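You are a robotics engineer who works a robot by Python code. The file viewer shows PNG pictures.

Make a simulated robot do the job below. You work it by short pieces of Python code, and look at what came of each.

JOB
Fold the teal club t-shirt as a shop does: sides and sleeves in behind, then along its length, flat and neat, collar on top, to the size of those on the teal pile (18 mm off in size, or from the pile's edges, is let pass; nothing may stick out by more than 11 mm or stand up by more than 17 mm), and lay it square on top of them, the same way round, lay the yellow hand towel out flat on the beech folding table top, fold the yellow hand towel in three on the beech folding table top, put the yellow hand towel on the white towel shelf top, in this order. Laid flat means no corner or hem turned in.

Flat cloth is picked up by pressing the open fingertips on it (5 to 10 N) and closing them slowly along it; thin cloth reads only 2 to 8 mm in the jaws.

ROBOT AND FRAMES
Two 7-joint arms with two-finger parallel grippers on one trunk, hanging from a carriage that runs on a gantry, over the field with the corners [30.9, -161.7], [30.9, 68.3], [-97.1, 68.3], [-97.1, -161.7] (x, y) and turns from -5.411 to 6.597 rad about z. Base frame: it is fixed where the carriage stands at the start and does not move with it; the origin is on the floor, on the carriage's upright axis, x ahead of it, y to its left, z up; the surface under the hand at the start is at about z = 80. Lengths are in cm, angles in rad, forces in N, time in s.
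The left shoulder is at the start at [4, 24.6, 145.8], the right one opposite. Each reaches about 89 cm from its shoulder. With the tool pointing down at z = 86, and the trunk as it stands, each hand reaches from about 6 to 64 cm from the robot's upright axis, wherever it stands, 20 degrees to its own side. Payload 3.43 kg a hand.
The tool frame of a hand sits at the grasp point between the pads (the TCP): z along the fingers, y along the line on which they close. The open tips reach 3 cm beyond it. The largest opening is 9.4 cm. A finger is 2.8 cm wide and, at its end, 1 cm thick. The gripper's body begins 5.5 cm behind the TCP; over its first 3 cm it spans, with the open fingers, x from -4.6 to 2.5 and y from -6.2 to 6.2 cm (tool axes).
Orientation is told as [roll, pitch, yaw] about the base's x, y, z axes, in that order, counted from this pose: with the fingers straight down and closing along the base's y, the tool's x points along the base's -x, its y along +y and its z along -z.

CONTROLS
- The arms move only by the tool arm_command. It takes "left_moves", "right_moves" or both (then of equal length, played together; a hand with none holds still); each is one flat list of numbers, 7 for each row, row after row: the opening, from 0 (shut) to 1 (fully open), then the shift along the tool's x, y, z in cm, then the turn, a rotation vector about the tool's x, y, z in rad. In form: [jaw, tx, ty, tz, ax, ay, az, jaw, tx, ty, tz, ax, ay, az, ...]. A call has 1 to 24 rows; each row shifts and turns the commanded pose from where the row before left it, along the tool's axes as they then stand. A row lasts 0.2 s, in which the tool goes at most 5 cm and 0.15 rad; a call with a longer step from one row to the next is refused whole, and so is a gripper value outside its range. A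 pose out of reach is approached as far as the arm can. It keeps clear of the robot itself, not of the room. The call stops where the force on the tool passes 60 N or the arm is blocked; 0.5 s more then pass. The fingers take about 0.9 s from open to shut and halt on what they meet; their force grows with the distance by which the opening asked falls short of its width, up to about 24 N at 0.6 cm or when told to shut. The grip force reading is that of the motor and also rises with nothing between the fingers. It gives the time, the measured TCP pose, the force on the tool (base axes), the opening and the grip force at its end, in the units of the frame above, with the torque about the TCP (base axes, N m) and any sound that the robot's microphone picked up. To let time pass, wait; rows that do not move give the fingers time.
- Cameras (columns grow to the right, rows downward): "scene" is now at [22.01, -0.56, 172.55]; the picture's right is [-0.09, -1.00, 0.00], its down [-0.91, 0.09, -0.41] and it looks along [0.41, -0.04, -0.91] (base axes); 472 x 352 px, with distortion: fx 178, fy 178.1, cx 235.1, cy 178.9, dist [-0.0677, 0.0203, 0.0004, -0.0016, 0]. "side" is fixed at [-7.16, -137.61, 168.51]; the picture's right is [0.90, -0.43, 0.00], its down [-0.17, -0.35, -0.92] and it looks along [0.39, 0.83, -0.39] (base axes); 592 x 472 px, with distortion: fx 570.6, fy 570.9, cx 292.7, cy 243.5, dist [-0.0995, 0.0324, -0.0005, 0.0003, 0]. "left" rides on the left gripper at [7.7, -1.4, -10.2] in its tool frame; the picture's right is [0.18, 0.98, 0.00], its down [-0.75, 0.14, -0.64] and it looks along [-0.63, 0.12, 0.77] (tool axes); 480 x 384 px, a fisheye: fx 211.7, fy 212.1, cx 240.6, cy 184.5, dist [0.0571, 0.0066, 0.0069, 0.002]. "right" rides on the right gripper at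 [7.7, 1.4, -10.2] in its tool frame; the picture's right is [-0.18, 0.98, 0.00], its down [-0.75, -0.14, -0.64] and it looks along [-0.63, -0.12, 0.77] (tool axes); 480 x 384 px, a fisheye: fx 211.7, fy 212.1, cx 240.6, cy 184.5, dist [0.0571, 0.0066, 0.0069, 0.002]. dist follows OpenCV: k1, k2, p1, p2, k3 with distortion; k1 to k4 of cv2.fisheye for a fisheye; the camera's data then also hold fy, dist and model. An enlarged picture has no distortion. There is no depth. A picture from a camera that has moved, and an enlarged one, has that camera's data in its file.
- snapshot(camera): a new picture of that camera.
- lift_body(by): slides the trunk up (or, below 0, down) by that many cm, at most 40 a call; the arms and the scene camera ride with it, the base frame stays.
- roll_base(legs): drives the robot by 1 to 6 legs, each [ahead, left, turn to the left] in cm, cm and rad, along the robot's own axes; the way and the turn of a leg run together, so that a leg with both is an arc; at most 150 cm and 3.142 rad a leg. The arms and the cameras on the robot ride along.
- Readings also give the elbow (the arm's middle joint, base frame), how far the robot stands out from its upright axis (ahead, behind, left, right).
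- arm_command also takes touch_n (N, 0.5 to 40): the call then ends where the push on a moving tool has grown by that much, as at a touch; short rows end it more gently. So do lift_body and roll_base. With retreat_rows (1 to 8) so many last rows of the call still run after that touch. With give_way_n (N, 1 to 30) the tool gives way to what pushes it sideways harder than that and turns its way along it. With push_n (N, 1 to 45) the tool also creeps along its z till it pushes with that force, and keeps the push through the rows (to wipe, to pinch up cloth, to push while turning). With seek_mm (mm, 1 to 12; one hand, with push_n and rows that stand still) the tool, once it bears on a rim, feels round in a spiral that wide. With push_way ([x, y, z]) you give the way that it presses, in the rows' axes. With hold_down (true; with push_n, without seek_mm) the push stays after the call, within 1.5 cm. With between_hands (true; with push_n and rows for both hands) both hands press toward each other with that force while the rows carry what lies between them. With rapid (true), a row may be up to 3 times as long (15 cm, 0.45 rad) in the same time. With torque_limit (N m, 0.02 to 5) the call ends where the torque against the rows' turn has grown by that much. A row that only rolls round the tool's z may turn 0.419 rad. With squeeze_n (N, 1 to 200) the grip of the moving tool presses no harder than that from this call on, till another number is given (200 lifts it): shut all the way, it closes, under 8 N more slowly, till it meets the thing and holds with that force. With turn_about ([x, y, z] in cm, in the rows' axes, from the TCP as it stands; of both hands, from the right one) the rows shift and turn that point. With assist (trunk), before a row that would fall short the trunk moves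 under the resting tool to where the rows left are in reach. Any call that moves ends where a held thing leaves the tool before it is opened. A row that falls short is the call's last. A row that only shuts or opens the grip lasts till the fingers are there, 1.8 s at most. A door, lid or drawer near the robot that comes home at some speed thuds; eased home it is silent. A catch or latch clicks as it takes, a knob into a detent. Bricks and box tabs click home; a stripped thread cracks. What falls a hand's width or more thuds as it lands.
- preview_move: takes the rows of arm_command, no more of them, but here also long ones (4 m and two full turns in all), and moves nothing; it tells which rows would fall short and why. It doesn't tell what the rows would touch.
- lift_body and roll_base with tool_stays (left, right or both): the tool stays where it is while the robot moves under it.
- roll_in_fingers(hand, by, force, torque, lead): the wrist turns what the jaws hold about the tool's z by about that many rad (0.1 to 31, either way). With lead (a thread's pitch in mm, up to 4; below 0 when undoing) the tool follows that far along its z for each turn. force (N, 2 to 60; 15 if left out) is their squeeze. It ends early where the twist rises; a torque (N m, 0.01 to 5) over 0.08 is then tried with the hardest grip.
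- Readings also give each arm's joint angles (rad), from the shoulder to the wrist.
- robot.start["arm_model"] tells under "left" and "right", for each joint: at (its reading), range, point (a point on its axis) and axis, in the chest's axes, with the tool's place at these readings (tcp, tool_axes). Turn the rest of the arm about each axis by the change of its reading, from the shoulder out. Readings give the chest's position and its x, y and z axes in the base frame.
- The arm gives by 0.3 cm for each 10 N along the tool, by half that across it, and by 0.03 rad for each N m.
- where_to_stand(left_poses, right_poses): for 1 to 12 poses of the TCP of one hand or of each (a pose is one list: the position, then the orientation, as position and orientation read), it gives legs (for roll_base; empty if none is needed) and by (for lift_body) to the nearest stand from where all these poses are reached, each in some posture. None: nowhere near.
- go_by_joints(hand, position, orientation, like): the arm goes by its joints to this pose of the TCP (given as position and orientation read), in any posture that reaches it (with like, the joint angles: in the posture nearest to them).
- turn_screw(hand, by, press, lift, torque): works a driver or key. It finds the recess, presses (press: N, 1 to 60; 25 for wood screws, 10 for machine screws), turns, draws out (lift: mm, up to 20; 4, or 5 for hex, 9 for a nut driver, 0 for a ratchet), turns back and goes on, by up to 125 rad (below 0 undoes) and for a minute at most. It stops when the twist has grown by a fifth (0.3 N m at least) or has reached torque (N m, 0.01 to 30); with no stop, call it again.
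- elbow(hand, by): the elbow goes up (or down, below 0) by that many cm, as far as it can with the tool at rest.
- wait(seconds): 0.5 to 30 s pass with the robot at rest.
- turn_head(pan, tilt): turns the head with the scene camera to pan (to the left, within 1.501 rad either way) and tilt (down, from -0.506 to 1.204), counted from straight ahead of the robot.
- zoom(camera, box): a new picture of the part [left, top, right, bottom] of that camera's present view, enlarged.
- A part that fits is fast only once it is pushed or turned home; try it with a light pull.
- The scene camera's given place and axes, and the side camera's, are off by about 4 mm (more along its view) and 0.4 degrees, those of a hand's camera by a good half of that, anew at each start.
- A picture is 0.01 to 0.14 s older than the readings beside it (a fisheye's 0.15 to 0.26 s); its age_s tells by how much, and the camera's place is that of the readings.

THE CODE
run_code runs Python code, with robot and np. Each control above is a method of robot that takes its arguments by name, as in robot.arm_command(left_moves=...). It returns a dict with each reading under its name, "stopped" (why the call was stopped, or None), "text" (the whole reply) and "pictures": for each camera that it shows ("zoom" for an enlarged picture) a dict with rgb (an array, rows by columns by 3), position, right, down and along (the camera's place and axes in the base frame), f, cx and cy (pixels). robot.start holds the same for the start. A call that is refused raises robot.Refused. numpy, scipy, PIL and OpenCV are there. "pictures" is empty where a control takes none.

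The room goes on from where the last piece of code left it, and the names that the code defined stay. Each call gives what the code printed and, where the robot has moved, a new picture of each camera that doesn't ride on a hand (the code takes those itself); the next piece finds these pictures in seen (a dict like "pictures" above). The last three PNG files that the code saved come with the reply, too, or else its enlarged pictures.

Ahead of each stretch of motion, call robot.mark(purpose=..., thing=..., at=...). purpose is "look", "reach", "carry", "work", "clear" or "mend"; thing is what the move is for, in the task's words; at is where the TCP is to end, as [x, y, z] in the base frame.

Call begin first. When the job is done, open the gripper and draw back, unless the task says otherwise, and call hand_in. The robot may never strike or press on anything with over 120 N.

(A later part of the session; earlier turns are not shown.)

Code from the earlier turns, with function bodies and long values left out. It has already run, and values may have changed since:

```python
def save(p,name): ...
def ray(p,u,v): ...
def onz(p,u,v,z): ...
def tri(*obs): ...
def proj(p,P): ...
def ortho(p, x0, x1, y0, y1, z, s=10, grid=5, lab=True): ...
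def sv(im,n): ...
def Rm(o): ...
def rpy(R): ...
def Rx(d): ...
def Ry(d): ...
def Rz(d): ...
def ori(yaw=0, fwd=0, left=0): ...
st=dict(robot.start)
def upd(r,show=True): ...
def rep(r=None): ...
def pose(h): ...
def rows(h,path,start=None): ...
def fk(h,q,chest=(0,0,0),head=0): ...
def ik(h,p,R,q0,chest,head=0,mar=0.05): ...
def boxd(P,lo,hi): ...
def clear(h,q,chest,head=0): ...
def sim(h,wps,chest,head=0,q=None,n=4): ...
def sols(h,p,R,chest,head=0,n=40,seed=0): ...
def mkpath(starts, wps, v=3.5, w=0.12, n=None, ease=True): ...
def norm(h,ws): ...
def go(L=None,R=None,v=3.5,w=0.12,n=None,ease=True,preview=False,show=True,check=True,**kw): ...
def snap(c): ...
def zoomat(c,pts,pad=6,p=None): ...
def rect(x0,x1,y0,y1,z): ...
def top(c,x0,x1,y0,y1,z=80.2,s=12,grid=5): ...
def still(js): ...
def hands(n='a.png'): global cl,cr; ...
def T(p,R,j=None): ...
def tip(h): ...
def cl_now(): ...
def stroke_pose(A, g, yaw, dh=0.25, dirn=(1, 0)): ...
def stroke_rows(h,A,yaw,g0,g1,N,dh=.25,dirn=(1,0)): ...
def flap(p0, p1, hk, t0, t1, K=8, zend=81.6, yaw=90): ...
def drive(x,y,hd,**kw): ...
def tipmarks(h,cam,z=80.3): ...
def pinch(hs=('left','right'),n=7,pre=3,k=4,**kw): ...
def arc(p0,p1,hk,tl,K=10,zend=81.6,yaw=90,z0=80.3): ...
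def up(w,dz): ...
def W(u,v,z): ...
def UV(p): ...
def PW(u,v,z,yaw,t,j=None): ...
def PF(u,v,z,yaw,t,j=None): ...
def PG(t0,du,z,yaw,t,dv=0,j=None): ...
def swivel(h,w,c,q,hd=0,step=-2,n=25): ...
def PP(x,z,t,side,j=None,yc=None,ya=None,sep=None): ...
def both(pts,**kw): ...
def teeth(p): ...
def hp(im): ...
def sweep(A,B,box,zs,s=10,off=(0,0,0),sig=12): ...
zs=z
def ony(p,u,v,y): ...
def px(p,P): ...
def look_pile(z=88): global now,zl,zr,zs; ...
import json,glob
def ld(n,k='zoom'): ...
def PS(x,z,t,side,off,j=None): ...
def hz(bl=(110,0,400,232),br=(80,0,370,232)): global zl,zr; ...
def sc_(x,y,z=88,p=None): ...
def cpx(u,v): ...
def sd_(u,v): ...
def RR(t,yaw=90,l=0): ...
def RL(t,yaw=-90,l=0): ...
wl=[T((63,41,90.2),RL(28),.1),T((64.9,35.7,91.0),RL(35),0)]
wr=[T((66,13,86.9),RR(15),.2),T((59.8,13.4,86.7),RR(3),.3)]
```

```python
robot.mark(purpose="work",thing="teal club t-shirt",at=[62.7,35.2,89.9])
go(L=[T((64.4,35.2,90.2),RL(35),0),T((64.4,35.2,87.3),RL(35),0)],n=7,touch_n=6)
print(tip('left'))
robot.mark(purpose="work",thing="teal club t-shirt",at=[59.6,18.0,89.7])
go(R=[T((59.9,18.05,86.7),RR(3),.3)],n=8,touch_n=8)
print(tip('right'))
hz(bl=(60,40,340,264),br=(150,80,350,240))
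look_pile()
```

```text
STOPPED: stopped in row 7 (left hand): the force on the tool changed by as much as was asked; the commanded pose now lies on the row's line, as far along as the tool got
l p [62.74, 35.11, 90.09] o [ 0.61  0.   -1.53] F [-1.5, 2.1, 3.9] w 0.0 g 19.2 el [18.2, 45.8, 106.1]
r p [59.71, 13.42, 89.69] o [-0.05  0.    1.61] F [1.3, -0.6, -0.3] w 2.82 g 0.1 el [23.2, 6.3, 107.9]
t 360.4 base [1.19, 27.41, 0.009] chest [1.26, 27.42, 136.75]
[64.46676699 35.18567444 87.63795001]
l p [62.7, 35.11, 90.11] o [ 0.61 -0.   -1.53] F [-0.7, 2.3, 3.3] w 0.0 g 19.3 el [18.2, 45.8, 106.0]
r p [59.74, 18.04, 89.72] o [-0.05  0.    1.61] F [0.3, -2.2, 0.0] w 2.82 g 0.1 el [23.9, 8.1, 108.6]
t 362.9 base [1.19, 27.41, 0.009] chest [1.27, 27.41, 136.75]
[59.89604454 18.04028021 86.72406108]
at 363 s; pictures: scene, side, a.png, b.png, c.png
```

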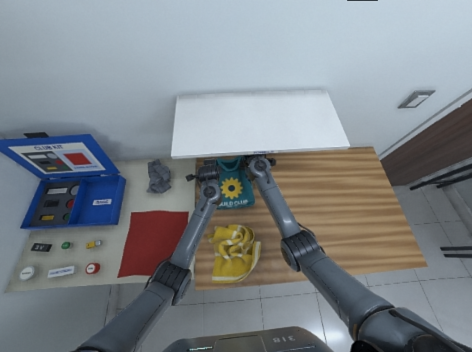

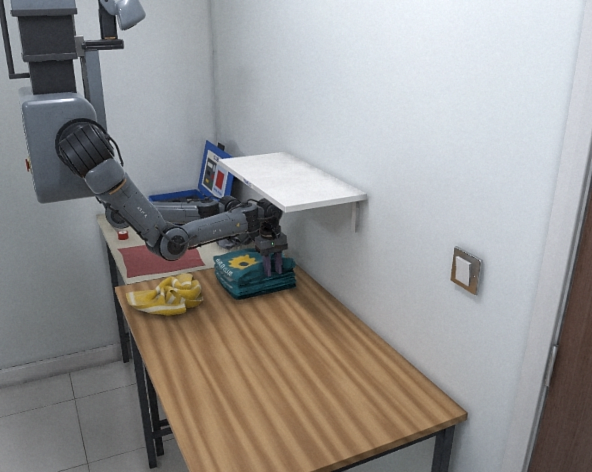

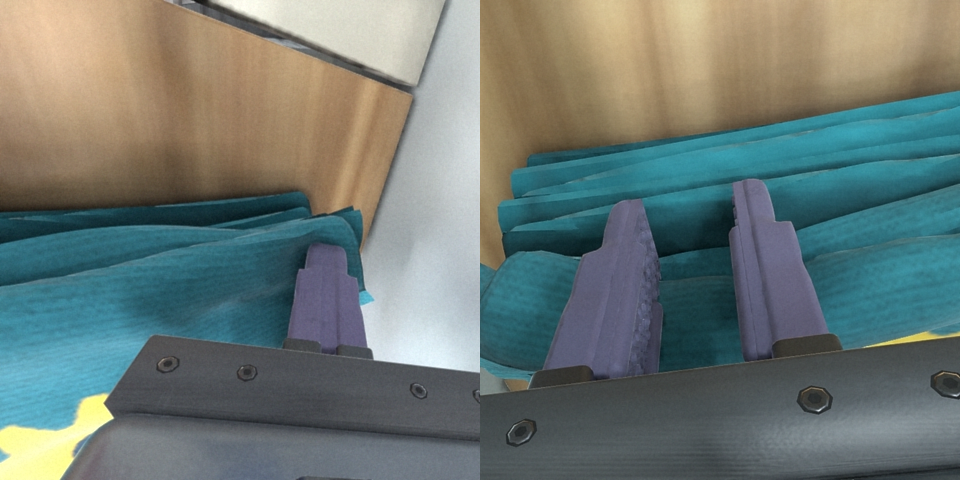

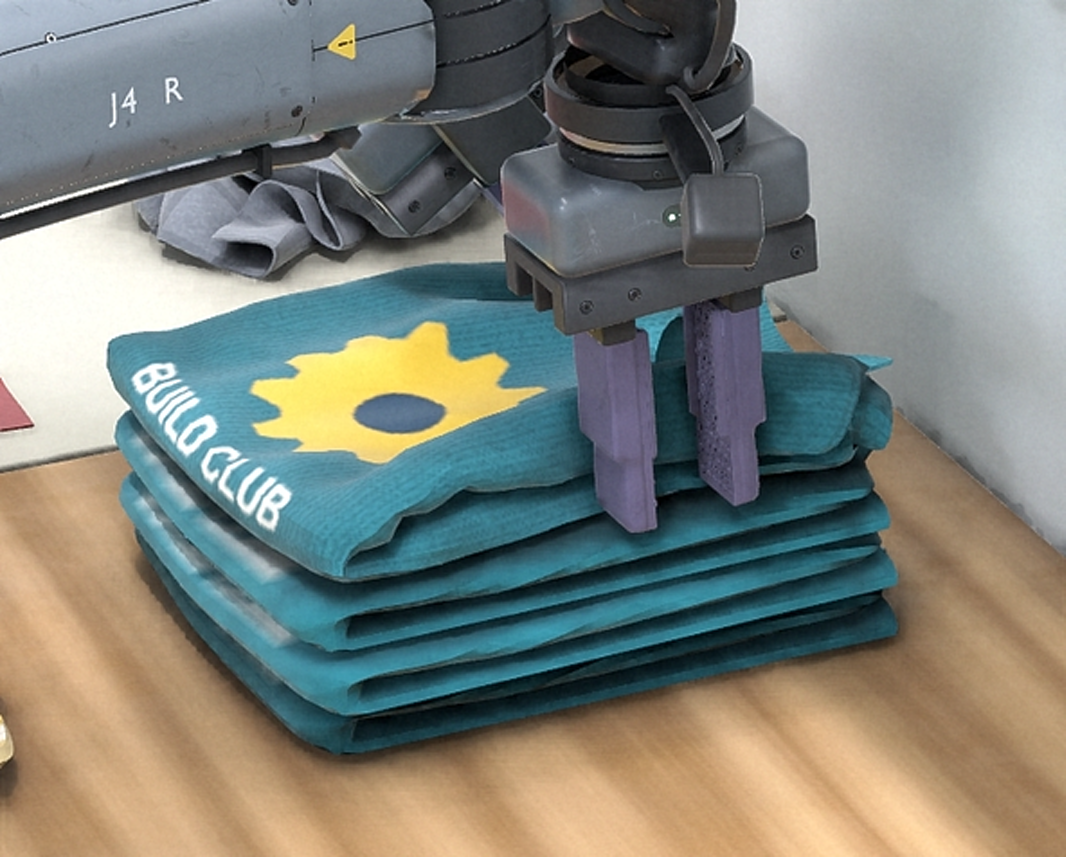

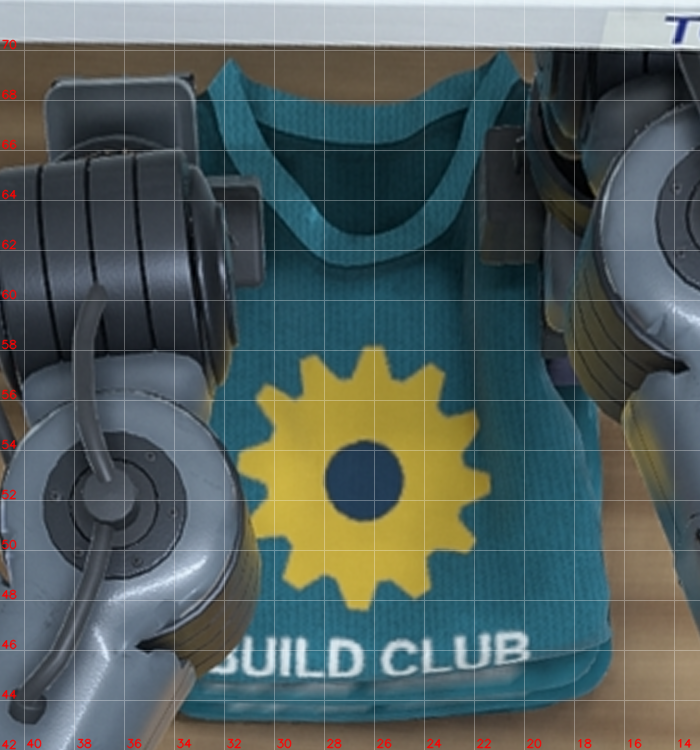

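```python
robot.mark(purpose="clear",thing="teal club t-shirt",at=[43,9,92])
wr=[T((60,14.5,86.8),RR(3),.3),T((56,11,87.3),RR(20),.3),T((45,9,90),RR(50),.3)]
wl=[T((64.4,35.2,87.7),RL(35),0),T((63.2,35.2,91),RL(37),0),T((58.8,34.8,91),RL(37),0)]
sim('right',wr,st['chest position'],st['robot x, y, heading'][2])
go(L=wl,R=wr,v=2,w=.1)
hz(bl=(60,40,340,264),br=(150,80,350,240))
look_pile()
```

```text
r [59.8 14.5 89.8] err 0.0/0.0 q [ 0.47 -0.09 -0.19  1.2   0.02 -1.62 -1.41] el [ 23.   7. 108.] clr shelf,wall,table [ 3.4  8.5 13.7]
r [55.  11.  90.1] err 0.0/0.0 q [ 0.15  0.04 -0.21  1.64 -0.09 -1.43 -1.3 ] el [ 14.   2. 104.] clr shelf,wall,table [ 3.5 10.4 12.5]
r [42.7  8.9 91.9] err 0.0/0.0 q [-0.3   0.5  -0.59  2.1   0.51 -0.81 -1.32] el [ -1. -12. 107.] clr shelf,wall,table [ 7.4 20.2 10.2]
l p [57.06, 34.74, 93.38] o [ 0.64  0.   -1.53] F [2.1, 1.8, 0.4] w 0.0 g 18.7 el [14.8, 49.2, 104.3]
r p [42.8, 8.84, 91.89] o [-0.87 -0.    1.62] F [0.0, -0.1, -0.9] w 2.82 g 0.2 el [-5.8, -3.4, 105.3]
t 366.2 base [1.19, 27.41, 0.009] chest [1.27, 27.41, 136.74]
at 366 s; pictures: scene, side, a.png, b.png, c.png
```

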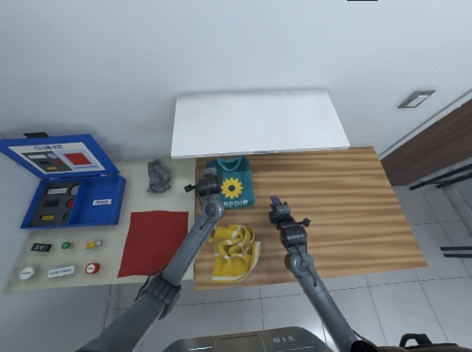

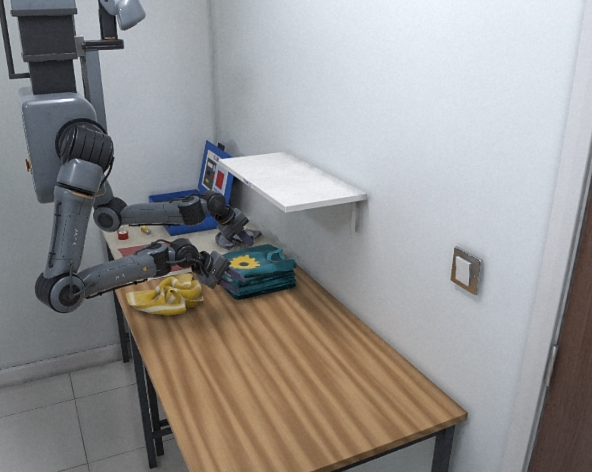

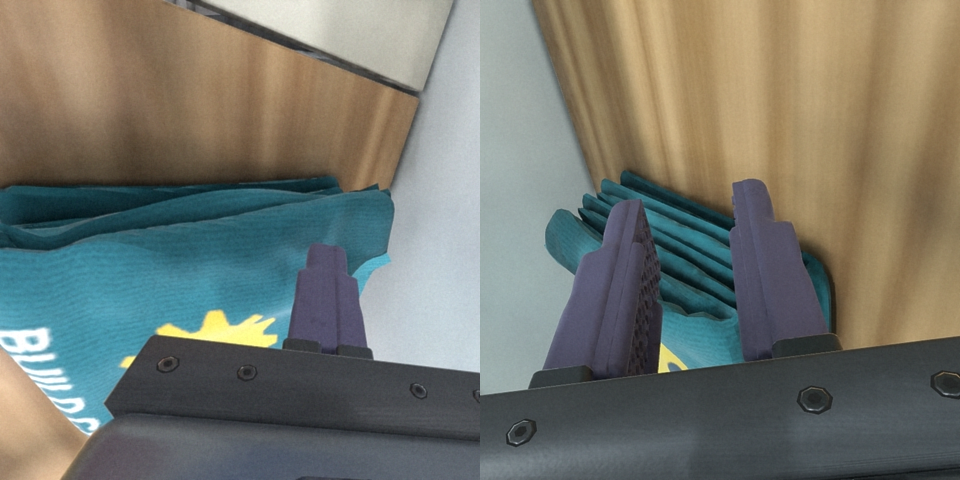

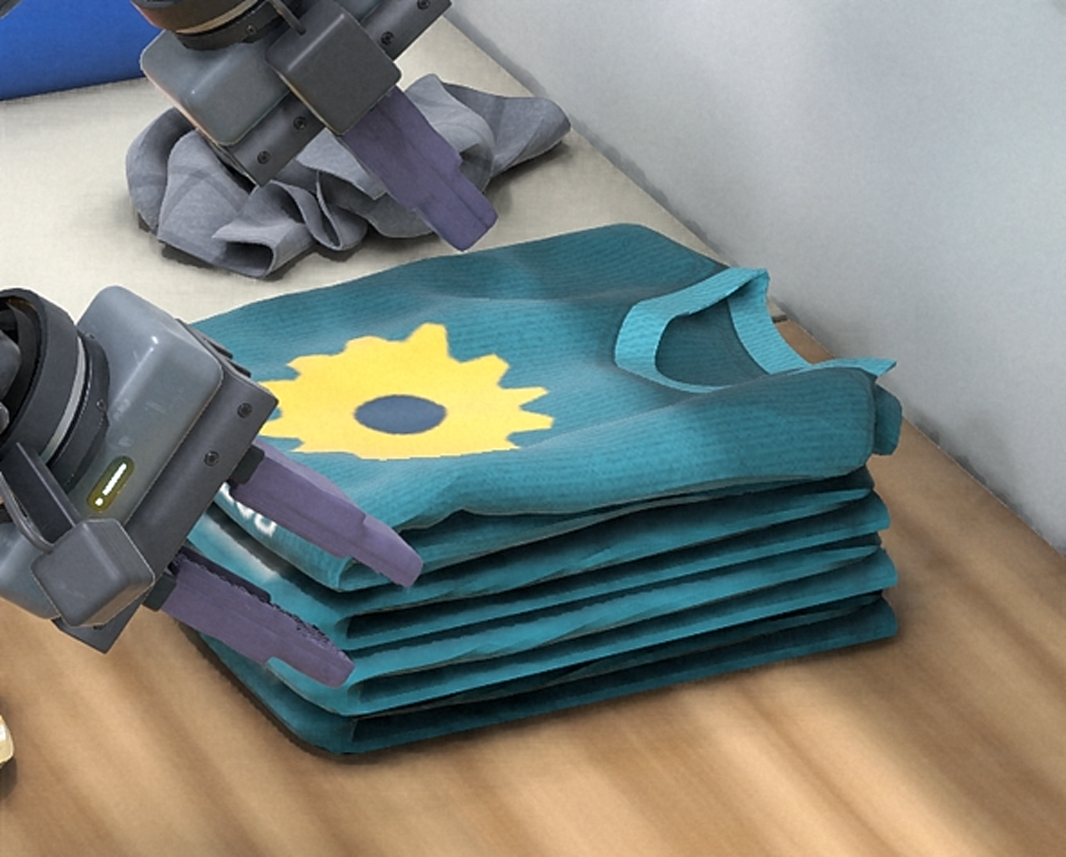

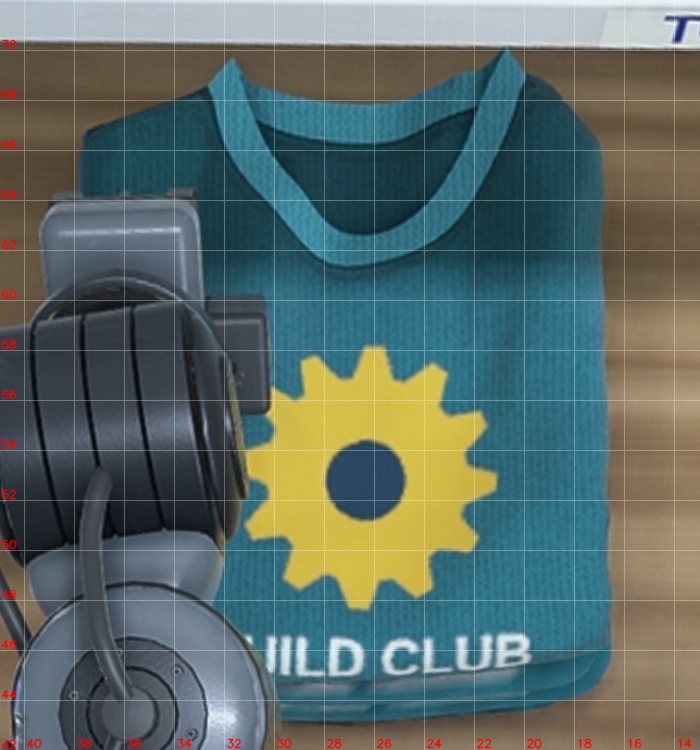

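```python
for u,v in[(410,261),(460,254),(625,224)]:
    print((u,v),[ony(zs,u/1.8,v/1.8,y).tolist() for y in (34,35,36,37)])
for u,v in[(700,395),(780,373),(830,366),(860,370)]:
    print((u,v),[ony(zs,u/1.8,v/1.8,y).tolist() for y in (18.5,19.5,20.5)])
z2=zoomat('side',rect(56,72,16,24,85)+rect(56,72,16,24,90),2)
n2=zoomat('scene',rect(54,71,15,28,88),2)
im=ortho(n2,54,71,14,28,89,28,2).astype(float);im=np.clip((im/255)**.6*330-30,0,255).astype(np.uint8)
sv(np.hstack([z2['rgb'],im]),'b.png')
z3=robot.zoom(camera='right',box=[165,125,265,215])['pictures']['zoom'];save(z3,'a.png')
```

```text
(410, 261) [[55.58, 34.0, 90.01], [55.95, 35.0, 89.55], [56.31, 36.0, 89.1], [56.68, 37.0, 88.64]]
(460, 254) [[57.54, 34.0, 89.93], [57.92, 35.0, 89.47], [58.3, 36.0, 89.01], [58.67, 37.0, 88.56]]
(625, 224) [[64.13, 34.0, 89.94], [64.54, 35.0, 89.48], [64.96, 36.0, 89.02], [65.37, 37.0, 88.56]]
(700, 395) [[60.37, 18.5, 90.13], [60.81, 19.5, 89.62], [61.24, 20.5, 89.12]]
(780, 373) [[63.42, 18.5, 90.37], [63.87, 19.5, 89.87], [64.32, 20.5, 89.37]]
(830, 366) [[65.33, 18.5, 90.26], [65.8, 19.5, 89.76], [66.26, 20.5, 89.26]]
(860, 370) [[66.49, 18.5, 89.89], [66.96, 19.5, 89.38], [67.44, 20.5, 88.88]]
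at 366 s; pictures: b.png, a.png
```

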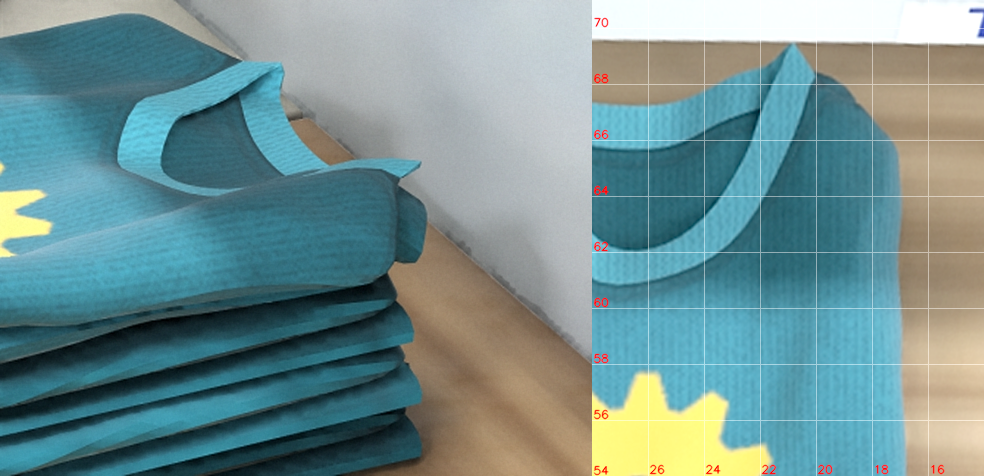

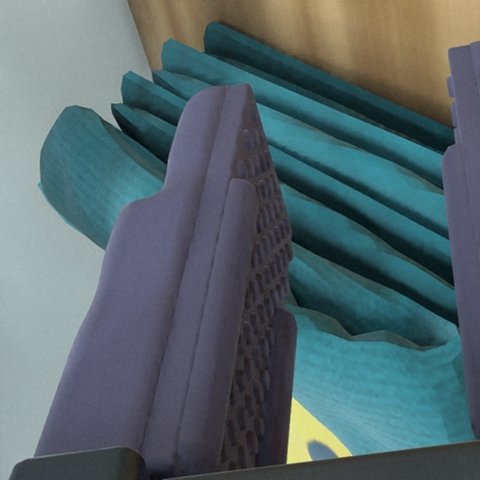

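```python
robot.mark(purpose="work",thing="teal club t-shirt",at=[55,34.6,90.2])
go(L=[T((56.9,34.6,90.3),RL(37),0),T((56.7,34.6,87.8),RL(37),0)],n=6,touch_n=6,show=False)
print(tip('left'))
wl=[T((57.2,34,90.8),RL(37),0),T((61.5,26.5,91.3),RL(37),0),T((65.3,19.6,90.8),RL(37),0)]
sim('left',wl,st['chest position'],st['robot x, y, heading'][2])
robot.mark(purpose="work",thing="teal club t-shirt",at=[63.5,19.4,90.2])
go(L=wl,v=2.6,show=False)
go(L=[T((65.3,19.4,87.7),RL(37),0)],n=6,touch_n=6,show=False)
print(tip('left'))
robot.mark(purpose="clear",thing="teal club t-shirt",at=[40,33,96])
wl=[T((65,19.6,90.6),RL(38),0),T((57,24,92.5),RL(48),0),T((42,33,94),RL(60),0)]
sim('left',wl,st['chest position'],st['robot x, y, heading'][2])
go(L=wl,v=3)
hz(bl=(120,40,400,264),br=(150,80,350,240))
look_pile()
```

```text
[56.68216389 34.54267052 87.7799928 ]
l [55.4 33.9 93.2] err 0.0/0.0 q [ 0.23  0.06 -0.74  1.62  0.72 -1.2  -1.52] el [ 15.  52. 104.] clr shelf,wall,table [ 6.1 18.1 11.1]
l [59.7 26.4 93.7] err 0.0/0.0 q [ 0.43 -0.06 -0.84  1.35  0.62 -1.19 -1.3 ] el [ 21.  48. 107.] clr shelf,wall,table [ 3.7 13.8 13.5]
l [63.5 19.5 93.2] err 0.0/0.0 q [ 0.6  -0.24 -0.86  0.98  0.46 -1.1  -1.09] el [ 25.  42. 111.] clr shelf,wall,table [ 3.6 10.  13.4]
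[65.36435715 19.42585154 87.75731152]
l [63.2 19.5 93. ] err 0.0/0.0 q [ 0.61 -0.2  -0.92  1.    0.41 -1.11 -0.99] el [ 25.  43. 111.] clr shelf,wall,table [ 4.3 10.1 11. ]
l [54.8 23.9 94.5] err 0.0/0.0 q [ 0.59  0.14 -1.36  1.49  0.74 -1.24 -0.9 ] el [ 24.  54. 109.] clr shelf,wall,table [ 4.7 12.9 13. ]
l [39.4 32.9 95.5] err 0.0/0.0 q [ 1.35  0.17 -2.52  2.05  0.45 -1.73  0.5 ] el [ 37.  56. 127.] clr shelf,wall,table [10.8 24.6 12.2]
l p [39.41, 32.96, 95.45] o [ 1.04 -0.   -1.53] F [2.2, 1.1, -1.1] w 0.0 g 19.1 el [8.3, 59.1, 103.6]
r p [42.79, 8.82, 91.9] o [-0.87 -0.    1.62] F [1.1, -0.2, 0.5] w 2.82 g 0.0 el [-5.8, -3.4, 105.3]
t 376.7 base [1.19, 27.41, 0.009] chest [1.27, 27.41, 136.74]
at 377 s; pictures: scene, side, a.png, b.png, c.png
```

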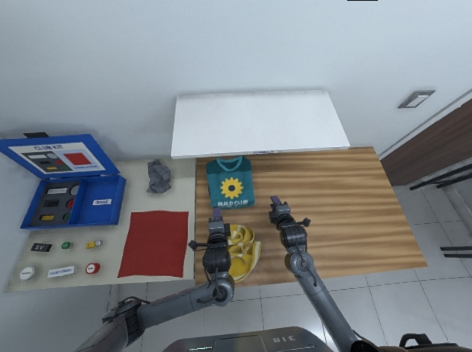

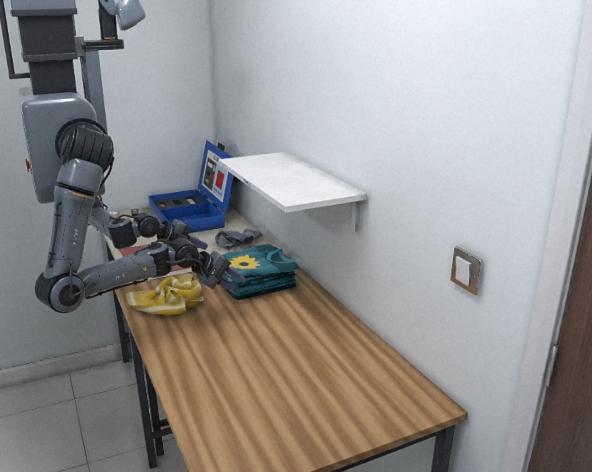

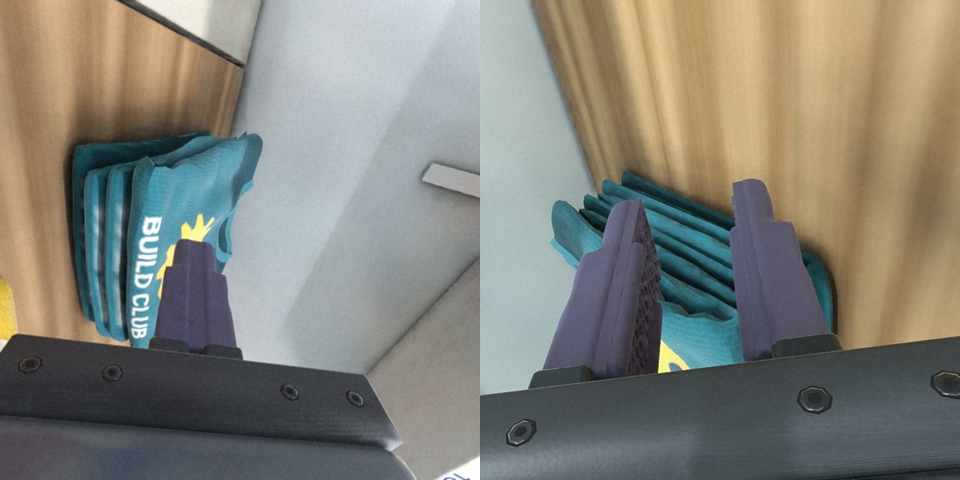

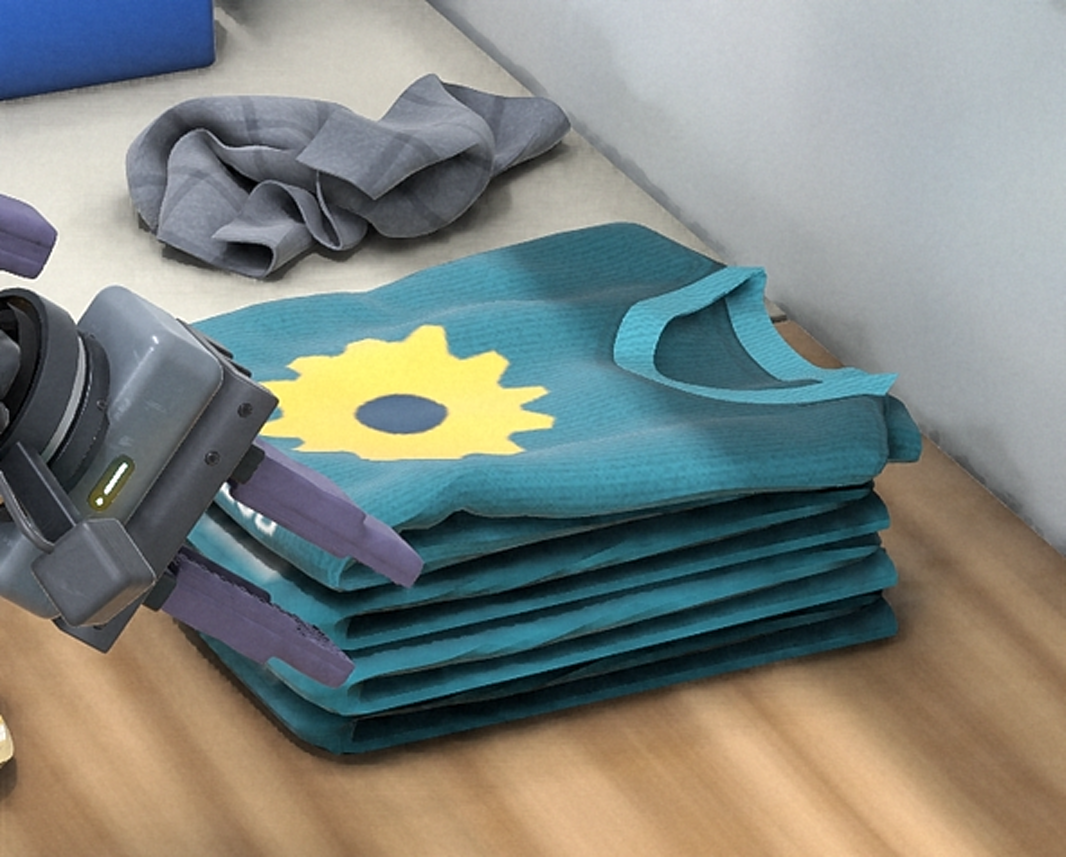

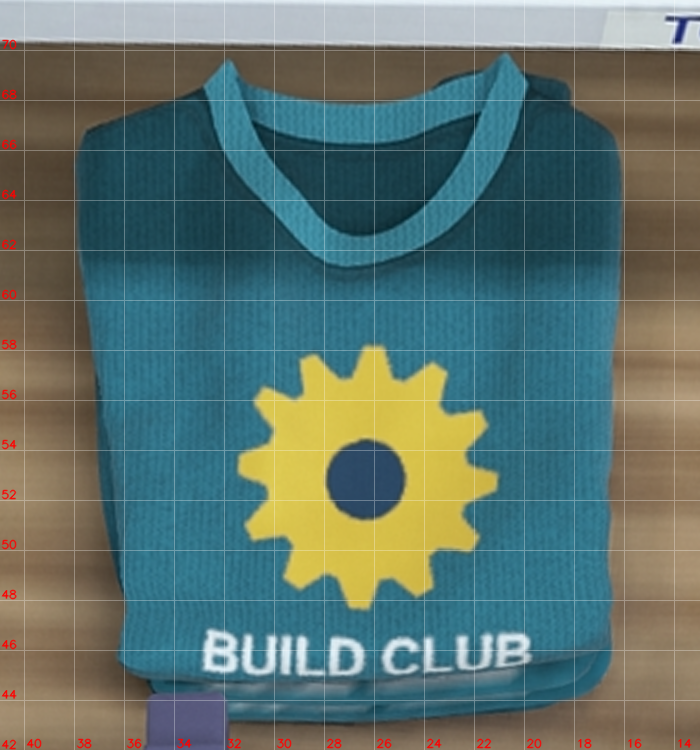

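```python
wr=[T((58,11,87.6),RR(30),.1),T((68.5,13.2,86.8),RR(22),0),T((71.7,14.6,86.8),RR(27),0),T((72.0,18.3,86.75),RR(27),0)]
sim('right',wr,st['chest position'],st['robot x, y, heading'][2])
robot.mark(purpose="mend",thing="teal club t-shirt",at=[67.7,18.6,89.5])
go(R=wr,v=2.4,show=False)
cl_now()
go(R=[T((70.4,18.5,86.65),RR(19),0),T((68.3,18.6,86.55),RR(11),0)],n=8,touch_n=7,show=False)
print(tip('right'))
go(R=[T((71.2,18.0,86.8),RR(24),0),T((70.5,14.2,86.9),RR(22),0),T((66,13,86.9),RR(14),.2),T((60.6,13.6,86.7),RR(3),.3)],v=2,w=.1)
look_pile()
```

```text
r [56.5 10.9 90.2] err 0.0/0.0 q [ 0.11  0.08 -0.27  1.66  0.07 -1.24 -1.39] el [ 12.   1. 103.] clr shelf,wall,table [ 6.2 16.  10.5]
r [67.4 13.2 89.6] err 0.0/0.0 q [ 0.53 -0.02 -0.24  1.09 -0.09 -1.23 -1.28] el [ 25.   4. 109.] clr shelf,wall,table [ 5.   3.9 11.4]
r [70.3 14.5 89.5] err 0.0/0.0 q [ 0.61  0.01 -0.33  0.96 -0.14 -1.08 -1.15] el [ 27.   4. 111.] clr shelf,wall,table [ 4.9  1.7 11. ]
r [70.6 18.2 89.4] err 0.0/0.0 q [ 0.67 -0.02 -0.44  0.88 -0.16 -1.06 -1.03] el [ 29.   5. 112.] clr shelf,wall,table [ 4.2  1.4 10.9]
left clear shelf,wall,table (18.5, 37.4, 12.2) [0.082, 0.297, -1.328, 1.95, 1.426, -0.693, -1.665]
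right clear shelf,wall,table (4.9, 1.4, 11.0) [0.62, -0.14, -0.258, 0.887, 0.173, -1.059, -1.473]
[68.3359202  18.64122865 86.54806225]
l p [39.41, 32.96, 95.45] o [ 1.04 -0.   -1.53] F [0.6, 2.5, 0.4] w 0.0 g 19.5 el [8.3, 59.1, 103.7]
r p [60.41, 13.59, 89.76] o [-0.05 -0.    1.62] F [2.1, -1.0, 0.2] w 2.69 g 0.0 el [23.91, 6.5, 108.3]
t 385.0 base [1.19, 27.41, 0.009] chest [1.25, 27.42, 136.79]
at 385 s; pictures: scene, side, b.png, c.png
```

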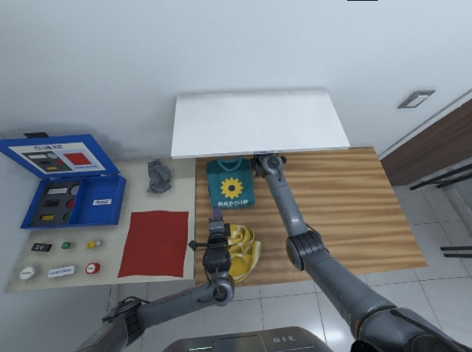

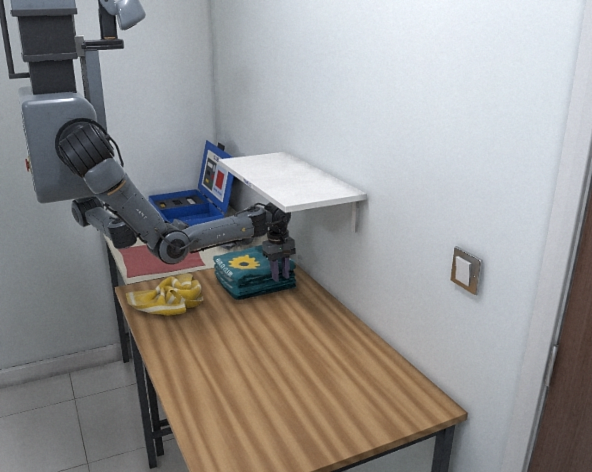

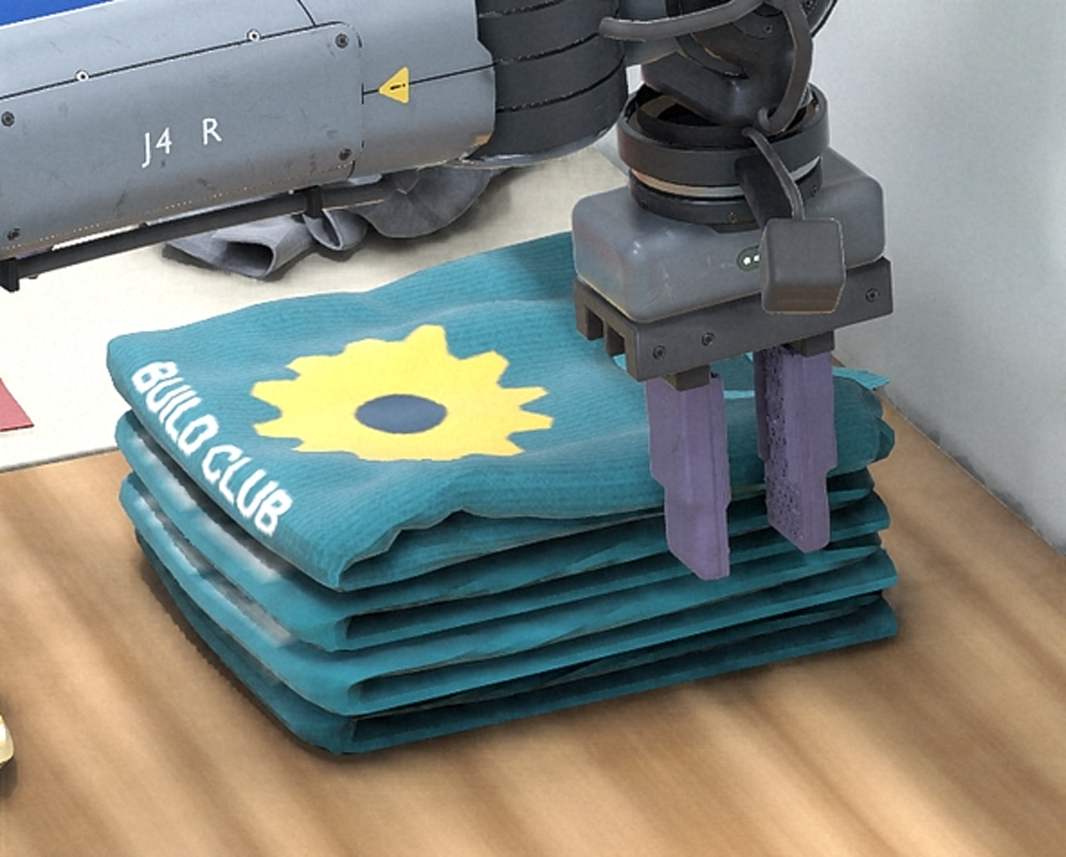

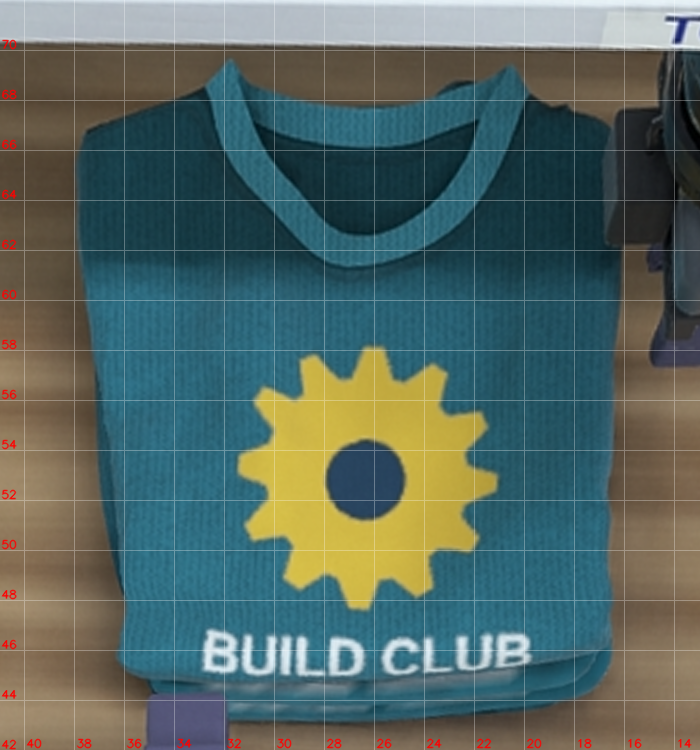

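```python
robot.mark(purpose="mend",thing="teal club t-shirt",at=[61,17.9,89.7])
go(R=[T((61.4,14.8,86.7),RR(3),.3),T((61.4,17.95,86.7),RR(3),.3)],n=8,touch_n=8,show=False)
print(tip('right'))
robot.mark(purpose="clear",thing="teal club t-shirt",at=[41,6,95])
wr=[T((61.4,14.5,86.8),RR(3),.3),T((56,11,87.3),RR(20),.3),T((43,6,92),RR(45),.3)]
go(R=wr,v=2.6,w=.11)
hz(bl=(120,40,400,264),br=(150,80,350,240))
look_pile()
```

```text
[61.41283347 17.90553555 86.67390065]
l p [39.4, 32.92, 95.42] o [ 1.04 -0.   -1.53] F [1.1, 2.2, 0.8] w 0.0 g 19.0 el [8.3, 59.1, 103.6]
r p [40.92, 5.91, 94.23] o [-0.78  0.01  1.61] F [0.7, -0.7, -1.1] w 2.69 g 0.1 el [-7.7, -2.4, 105.9]
t 390.6 base [1.19, 27.41, 0.009] chest [1.26, 27.41, 136.76]
at 391 s; pictures: scene, side, a.png, b.png, c.png
```

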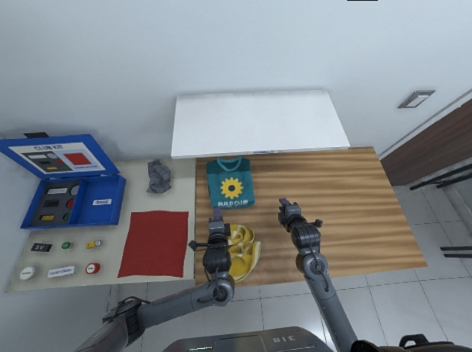

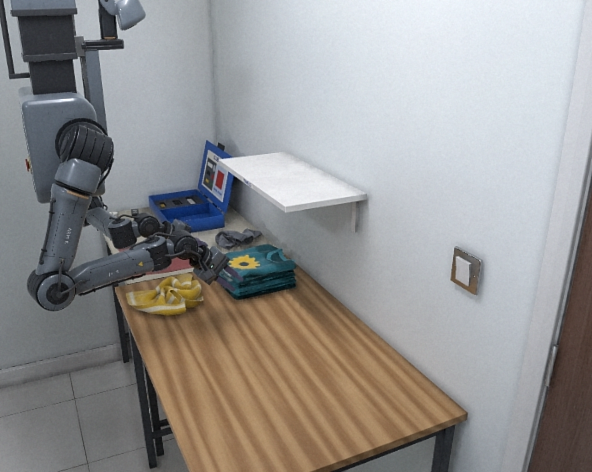

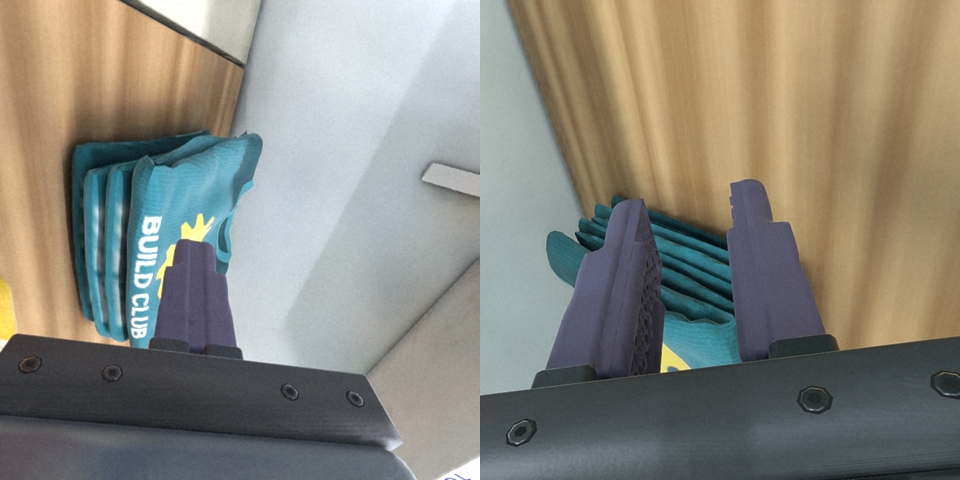

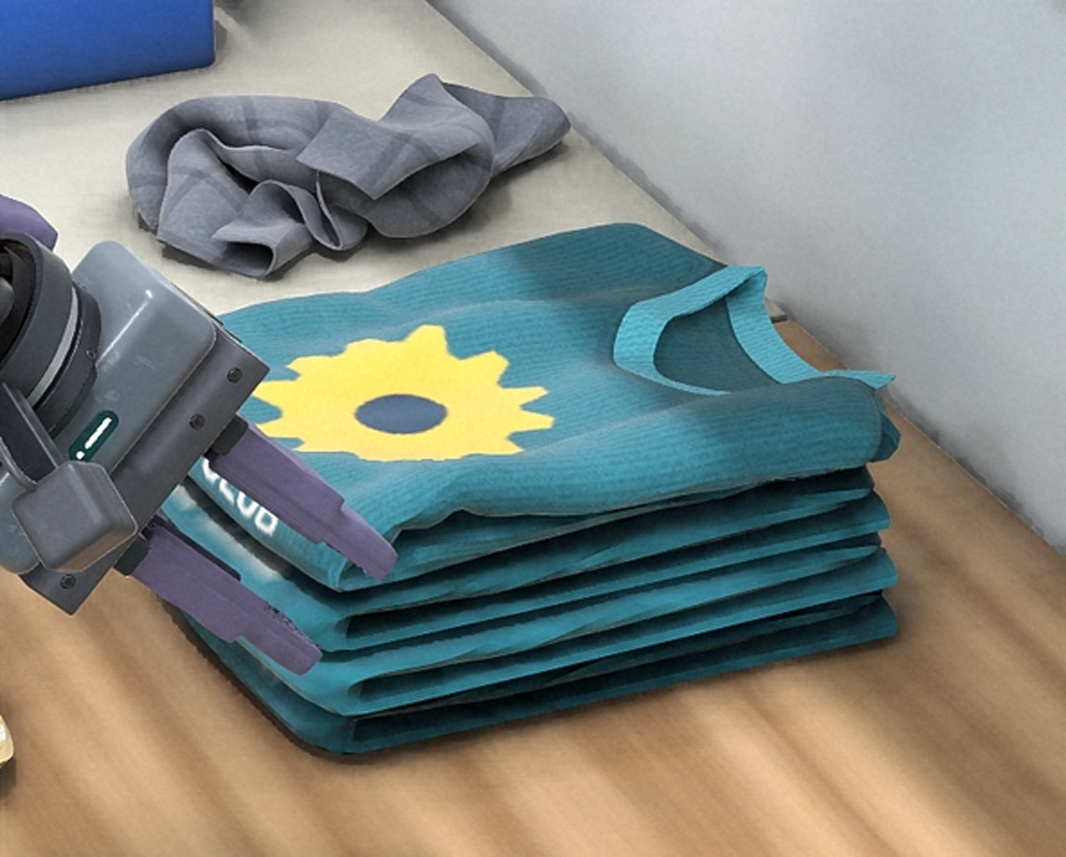

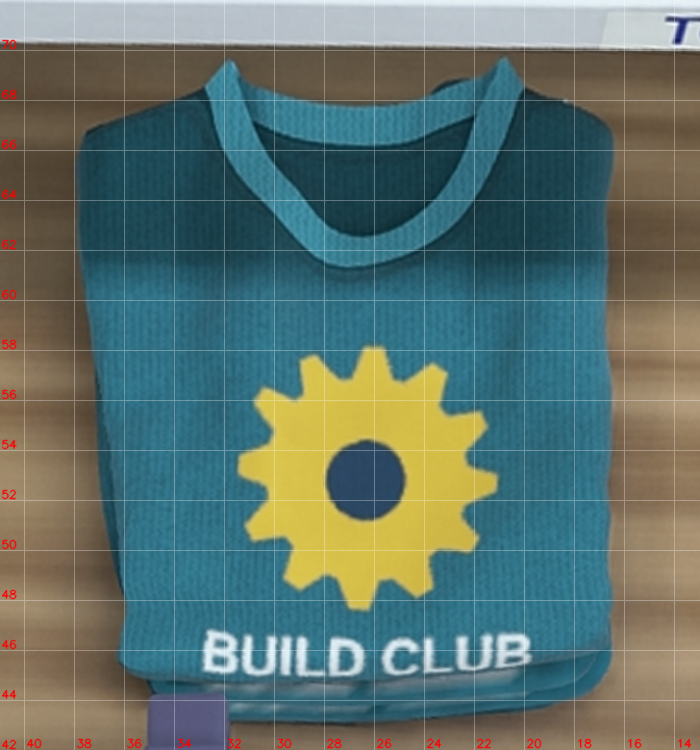

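```python
wr=[T((56,11,87.4),RR(24),.2),T((64.9,13.6,86.7),RR(5),.17)]
sim('right',wr,st['chest position'],st['robot x, y, heading'][2],n=8)
robot.mark(purpose="mend",thing="teal club t-shirt",at=[64.8,17.5,89.7])
go(R=wr,v=2.8,w=.11,show=False)
go(R=[T((65.0,17.5,86.65),RR(4),.17)],n=7,touch_n=8,show=False)
print(tip('right'))
robot.mark(purpose="clear",thing="teal club t-shirt",at=[38,4,97])
wr=[T((65,14.3,86.8),RR(4),.17),T((57,11,87.4),RR(22),.3),T((40,4,94),RR(42),.3)]
go(R=wr,v=2.8,w=.11)
hz(bl=(120,40,400,264),br=(150,80,350,240))
look_pile()
```

```text
r [54.8 10.9 90.1] err 0.0/0.0 q [ 0.11  0.08 -0.25  1.68 -0.07 -1.36 -1.27] el [ 12.   1. 103.] clr shelf,wall,table [ 5.4 16.8 12. ]
r [64.6 13.6 89.7] err 0.0/0.0 q [ 0.63 -0.07 -0.14  0.95 -0.27 -1.49 -1.18] el [ 28.   6. 111.] clr shelf,wall,table [ 3.2  4.  12.2]
[65.05482986 17.43418082 86.67843953]
l p [39.4, 32.93, 95.43] o [ 1.04 -0.   -1.53] F [1.7, 1.9, 0.7] w 0.0 g 19.1 el [8.3, 59.1, 103.7]
r p [38.0, 4.04, 96.44] o [-0.73 -0.    1.61] F [1.2, 0.4, -1.6] w 2.92 g 0.0 el [-10.6, 1.4, 106.9]
t 398.9 base [1.19, 27.41, 0.009] chest [1.25, 27.42, 136.82]
at 399 s; pictures: scene, side, a.png, b.png, c.png
```

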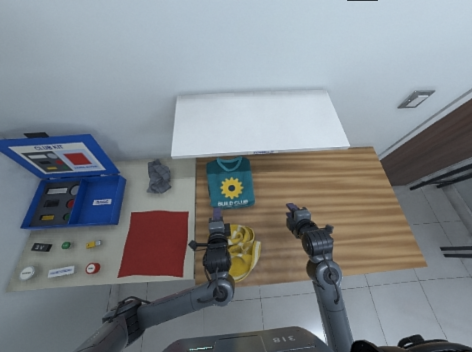

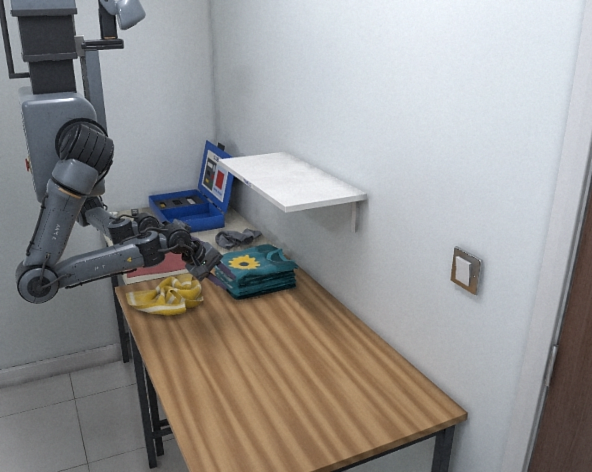

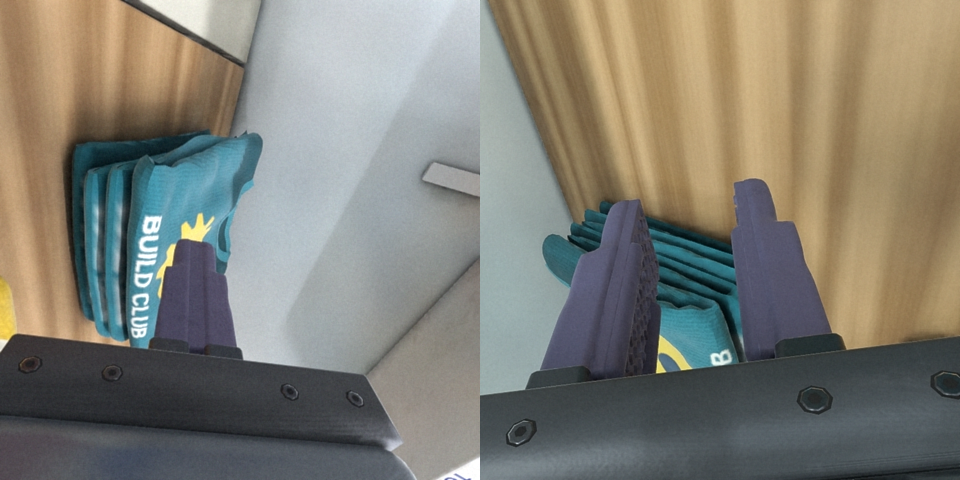

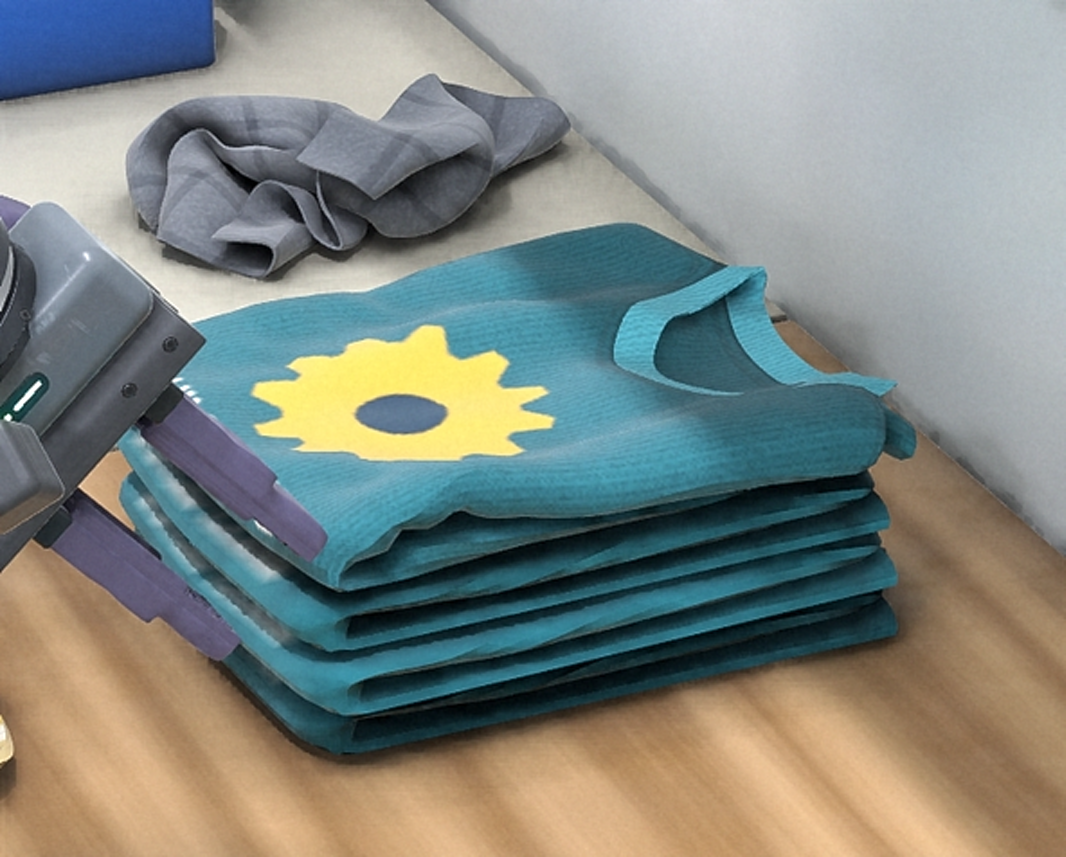

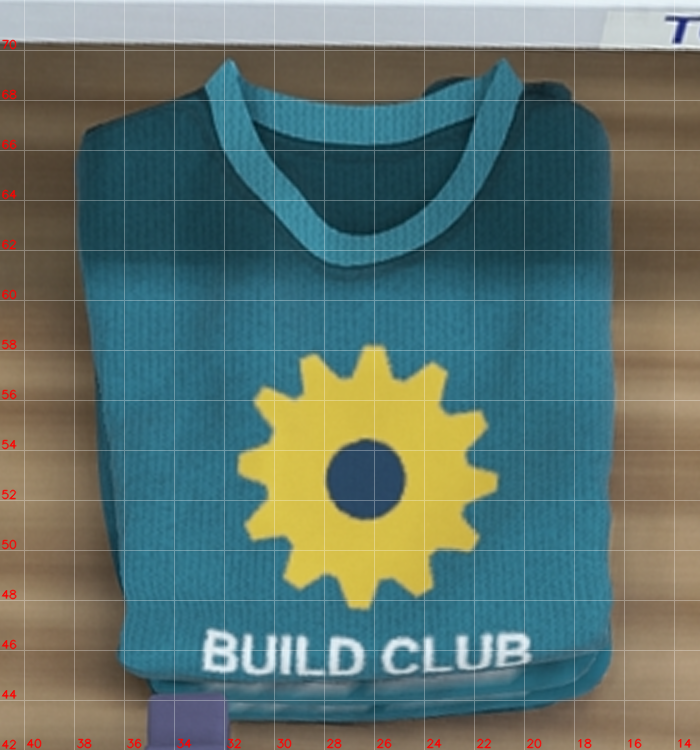

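```python
ims=[]
fs=sorted(glob.glob('pics/*zoom.json'))
cand=[]
for f in fs:
    d=json.load(open(f));n=int(f[5:8])
    if d['position'][2]>150 and d['position'][1]>-100 and n<500:
        d=ld(n);uv=proj(d,[[66,37,85.3],[66,17.8,85.3]]);H,W=d['rgb'].shape[:2]
        if (uv>0).all() and (uv[:,0]<W).all() and (uv[:,1]<H).all(): cand.append(n);print(n,d['position'],round(d['f']))
ims=[ortho(ld(n),42,72,13,41,85.3,16,2) for n in cand[:6]]
while len(ims)%3: ims.append(ims[0]*0)
sv(np.vstack([np.hstack(ims[i:i+3]) for i in range(0,len(ims),3)]),'a.png')
```

```text
3 [ 22.01  -0.56 172.55] 814
358 [ 24.24 -24.15 163.56] 957
475 [  0.22  27.19 163.52] 1085
499 [ 17.37  27.11 163.46] 786
at 399 s; pictures: a.png
```

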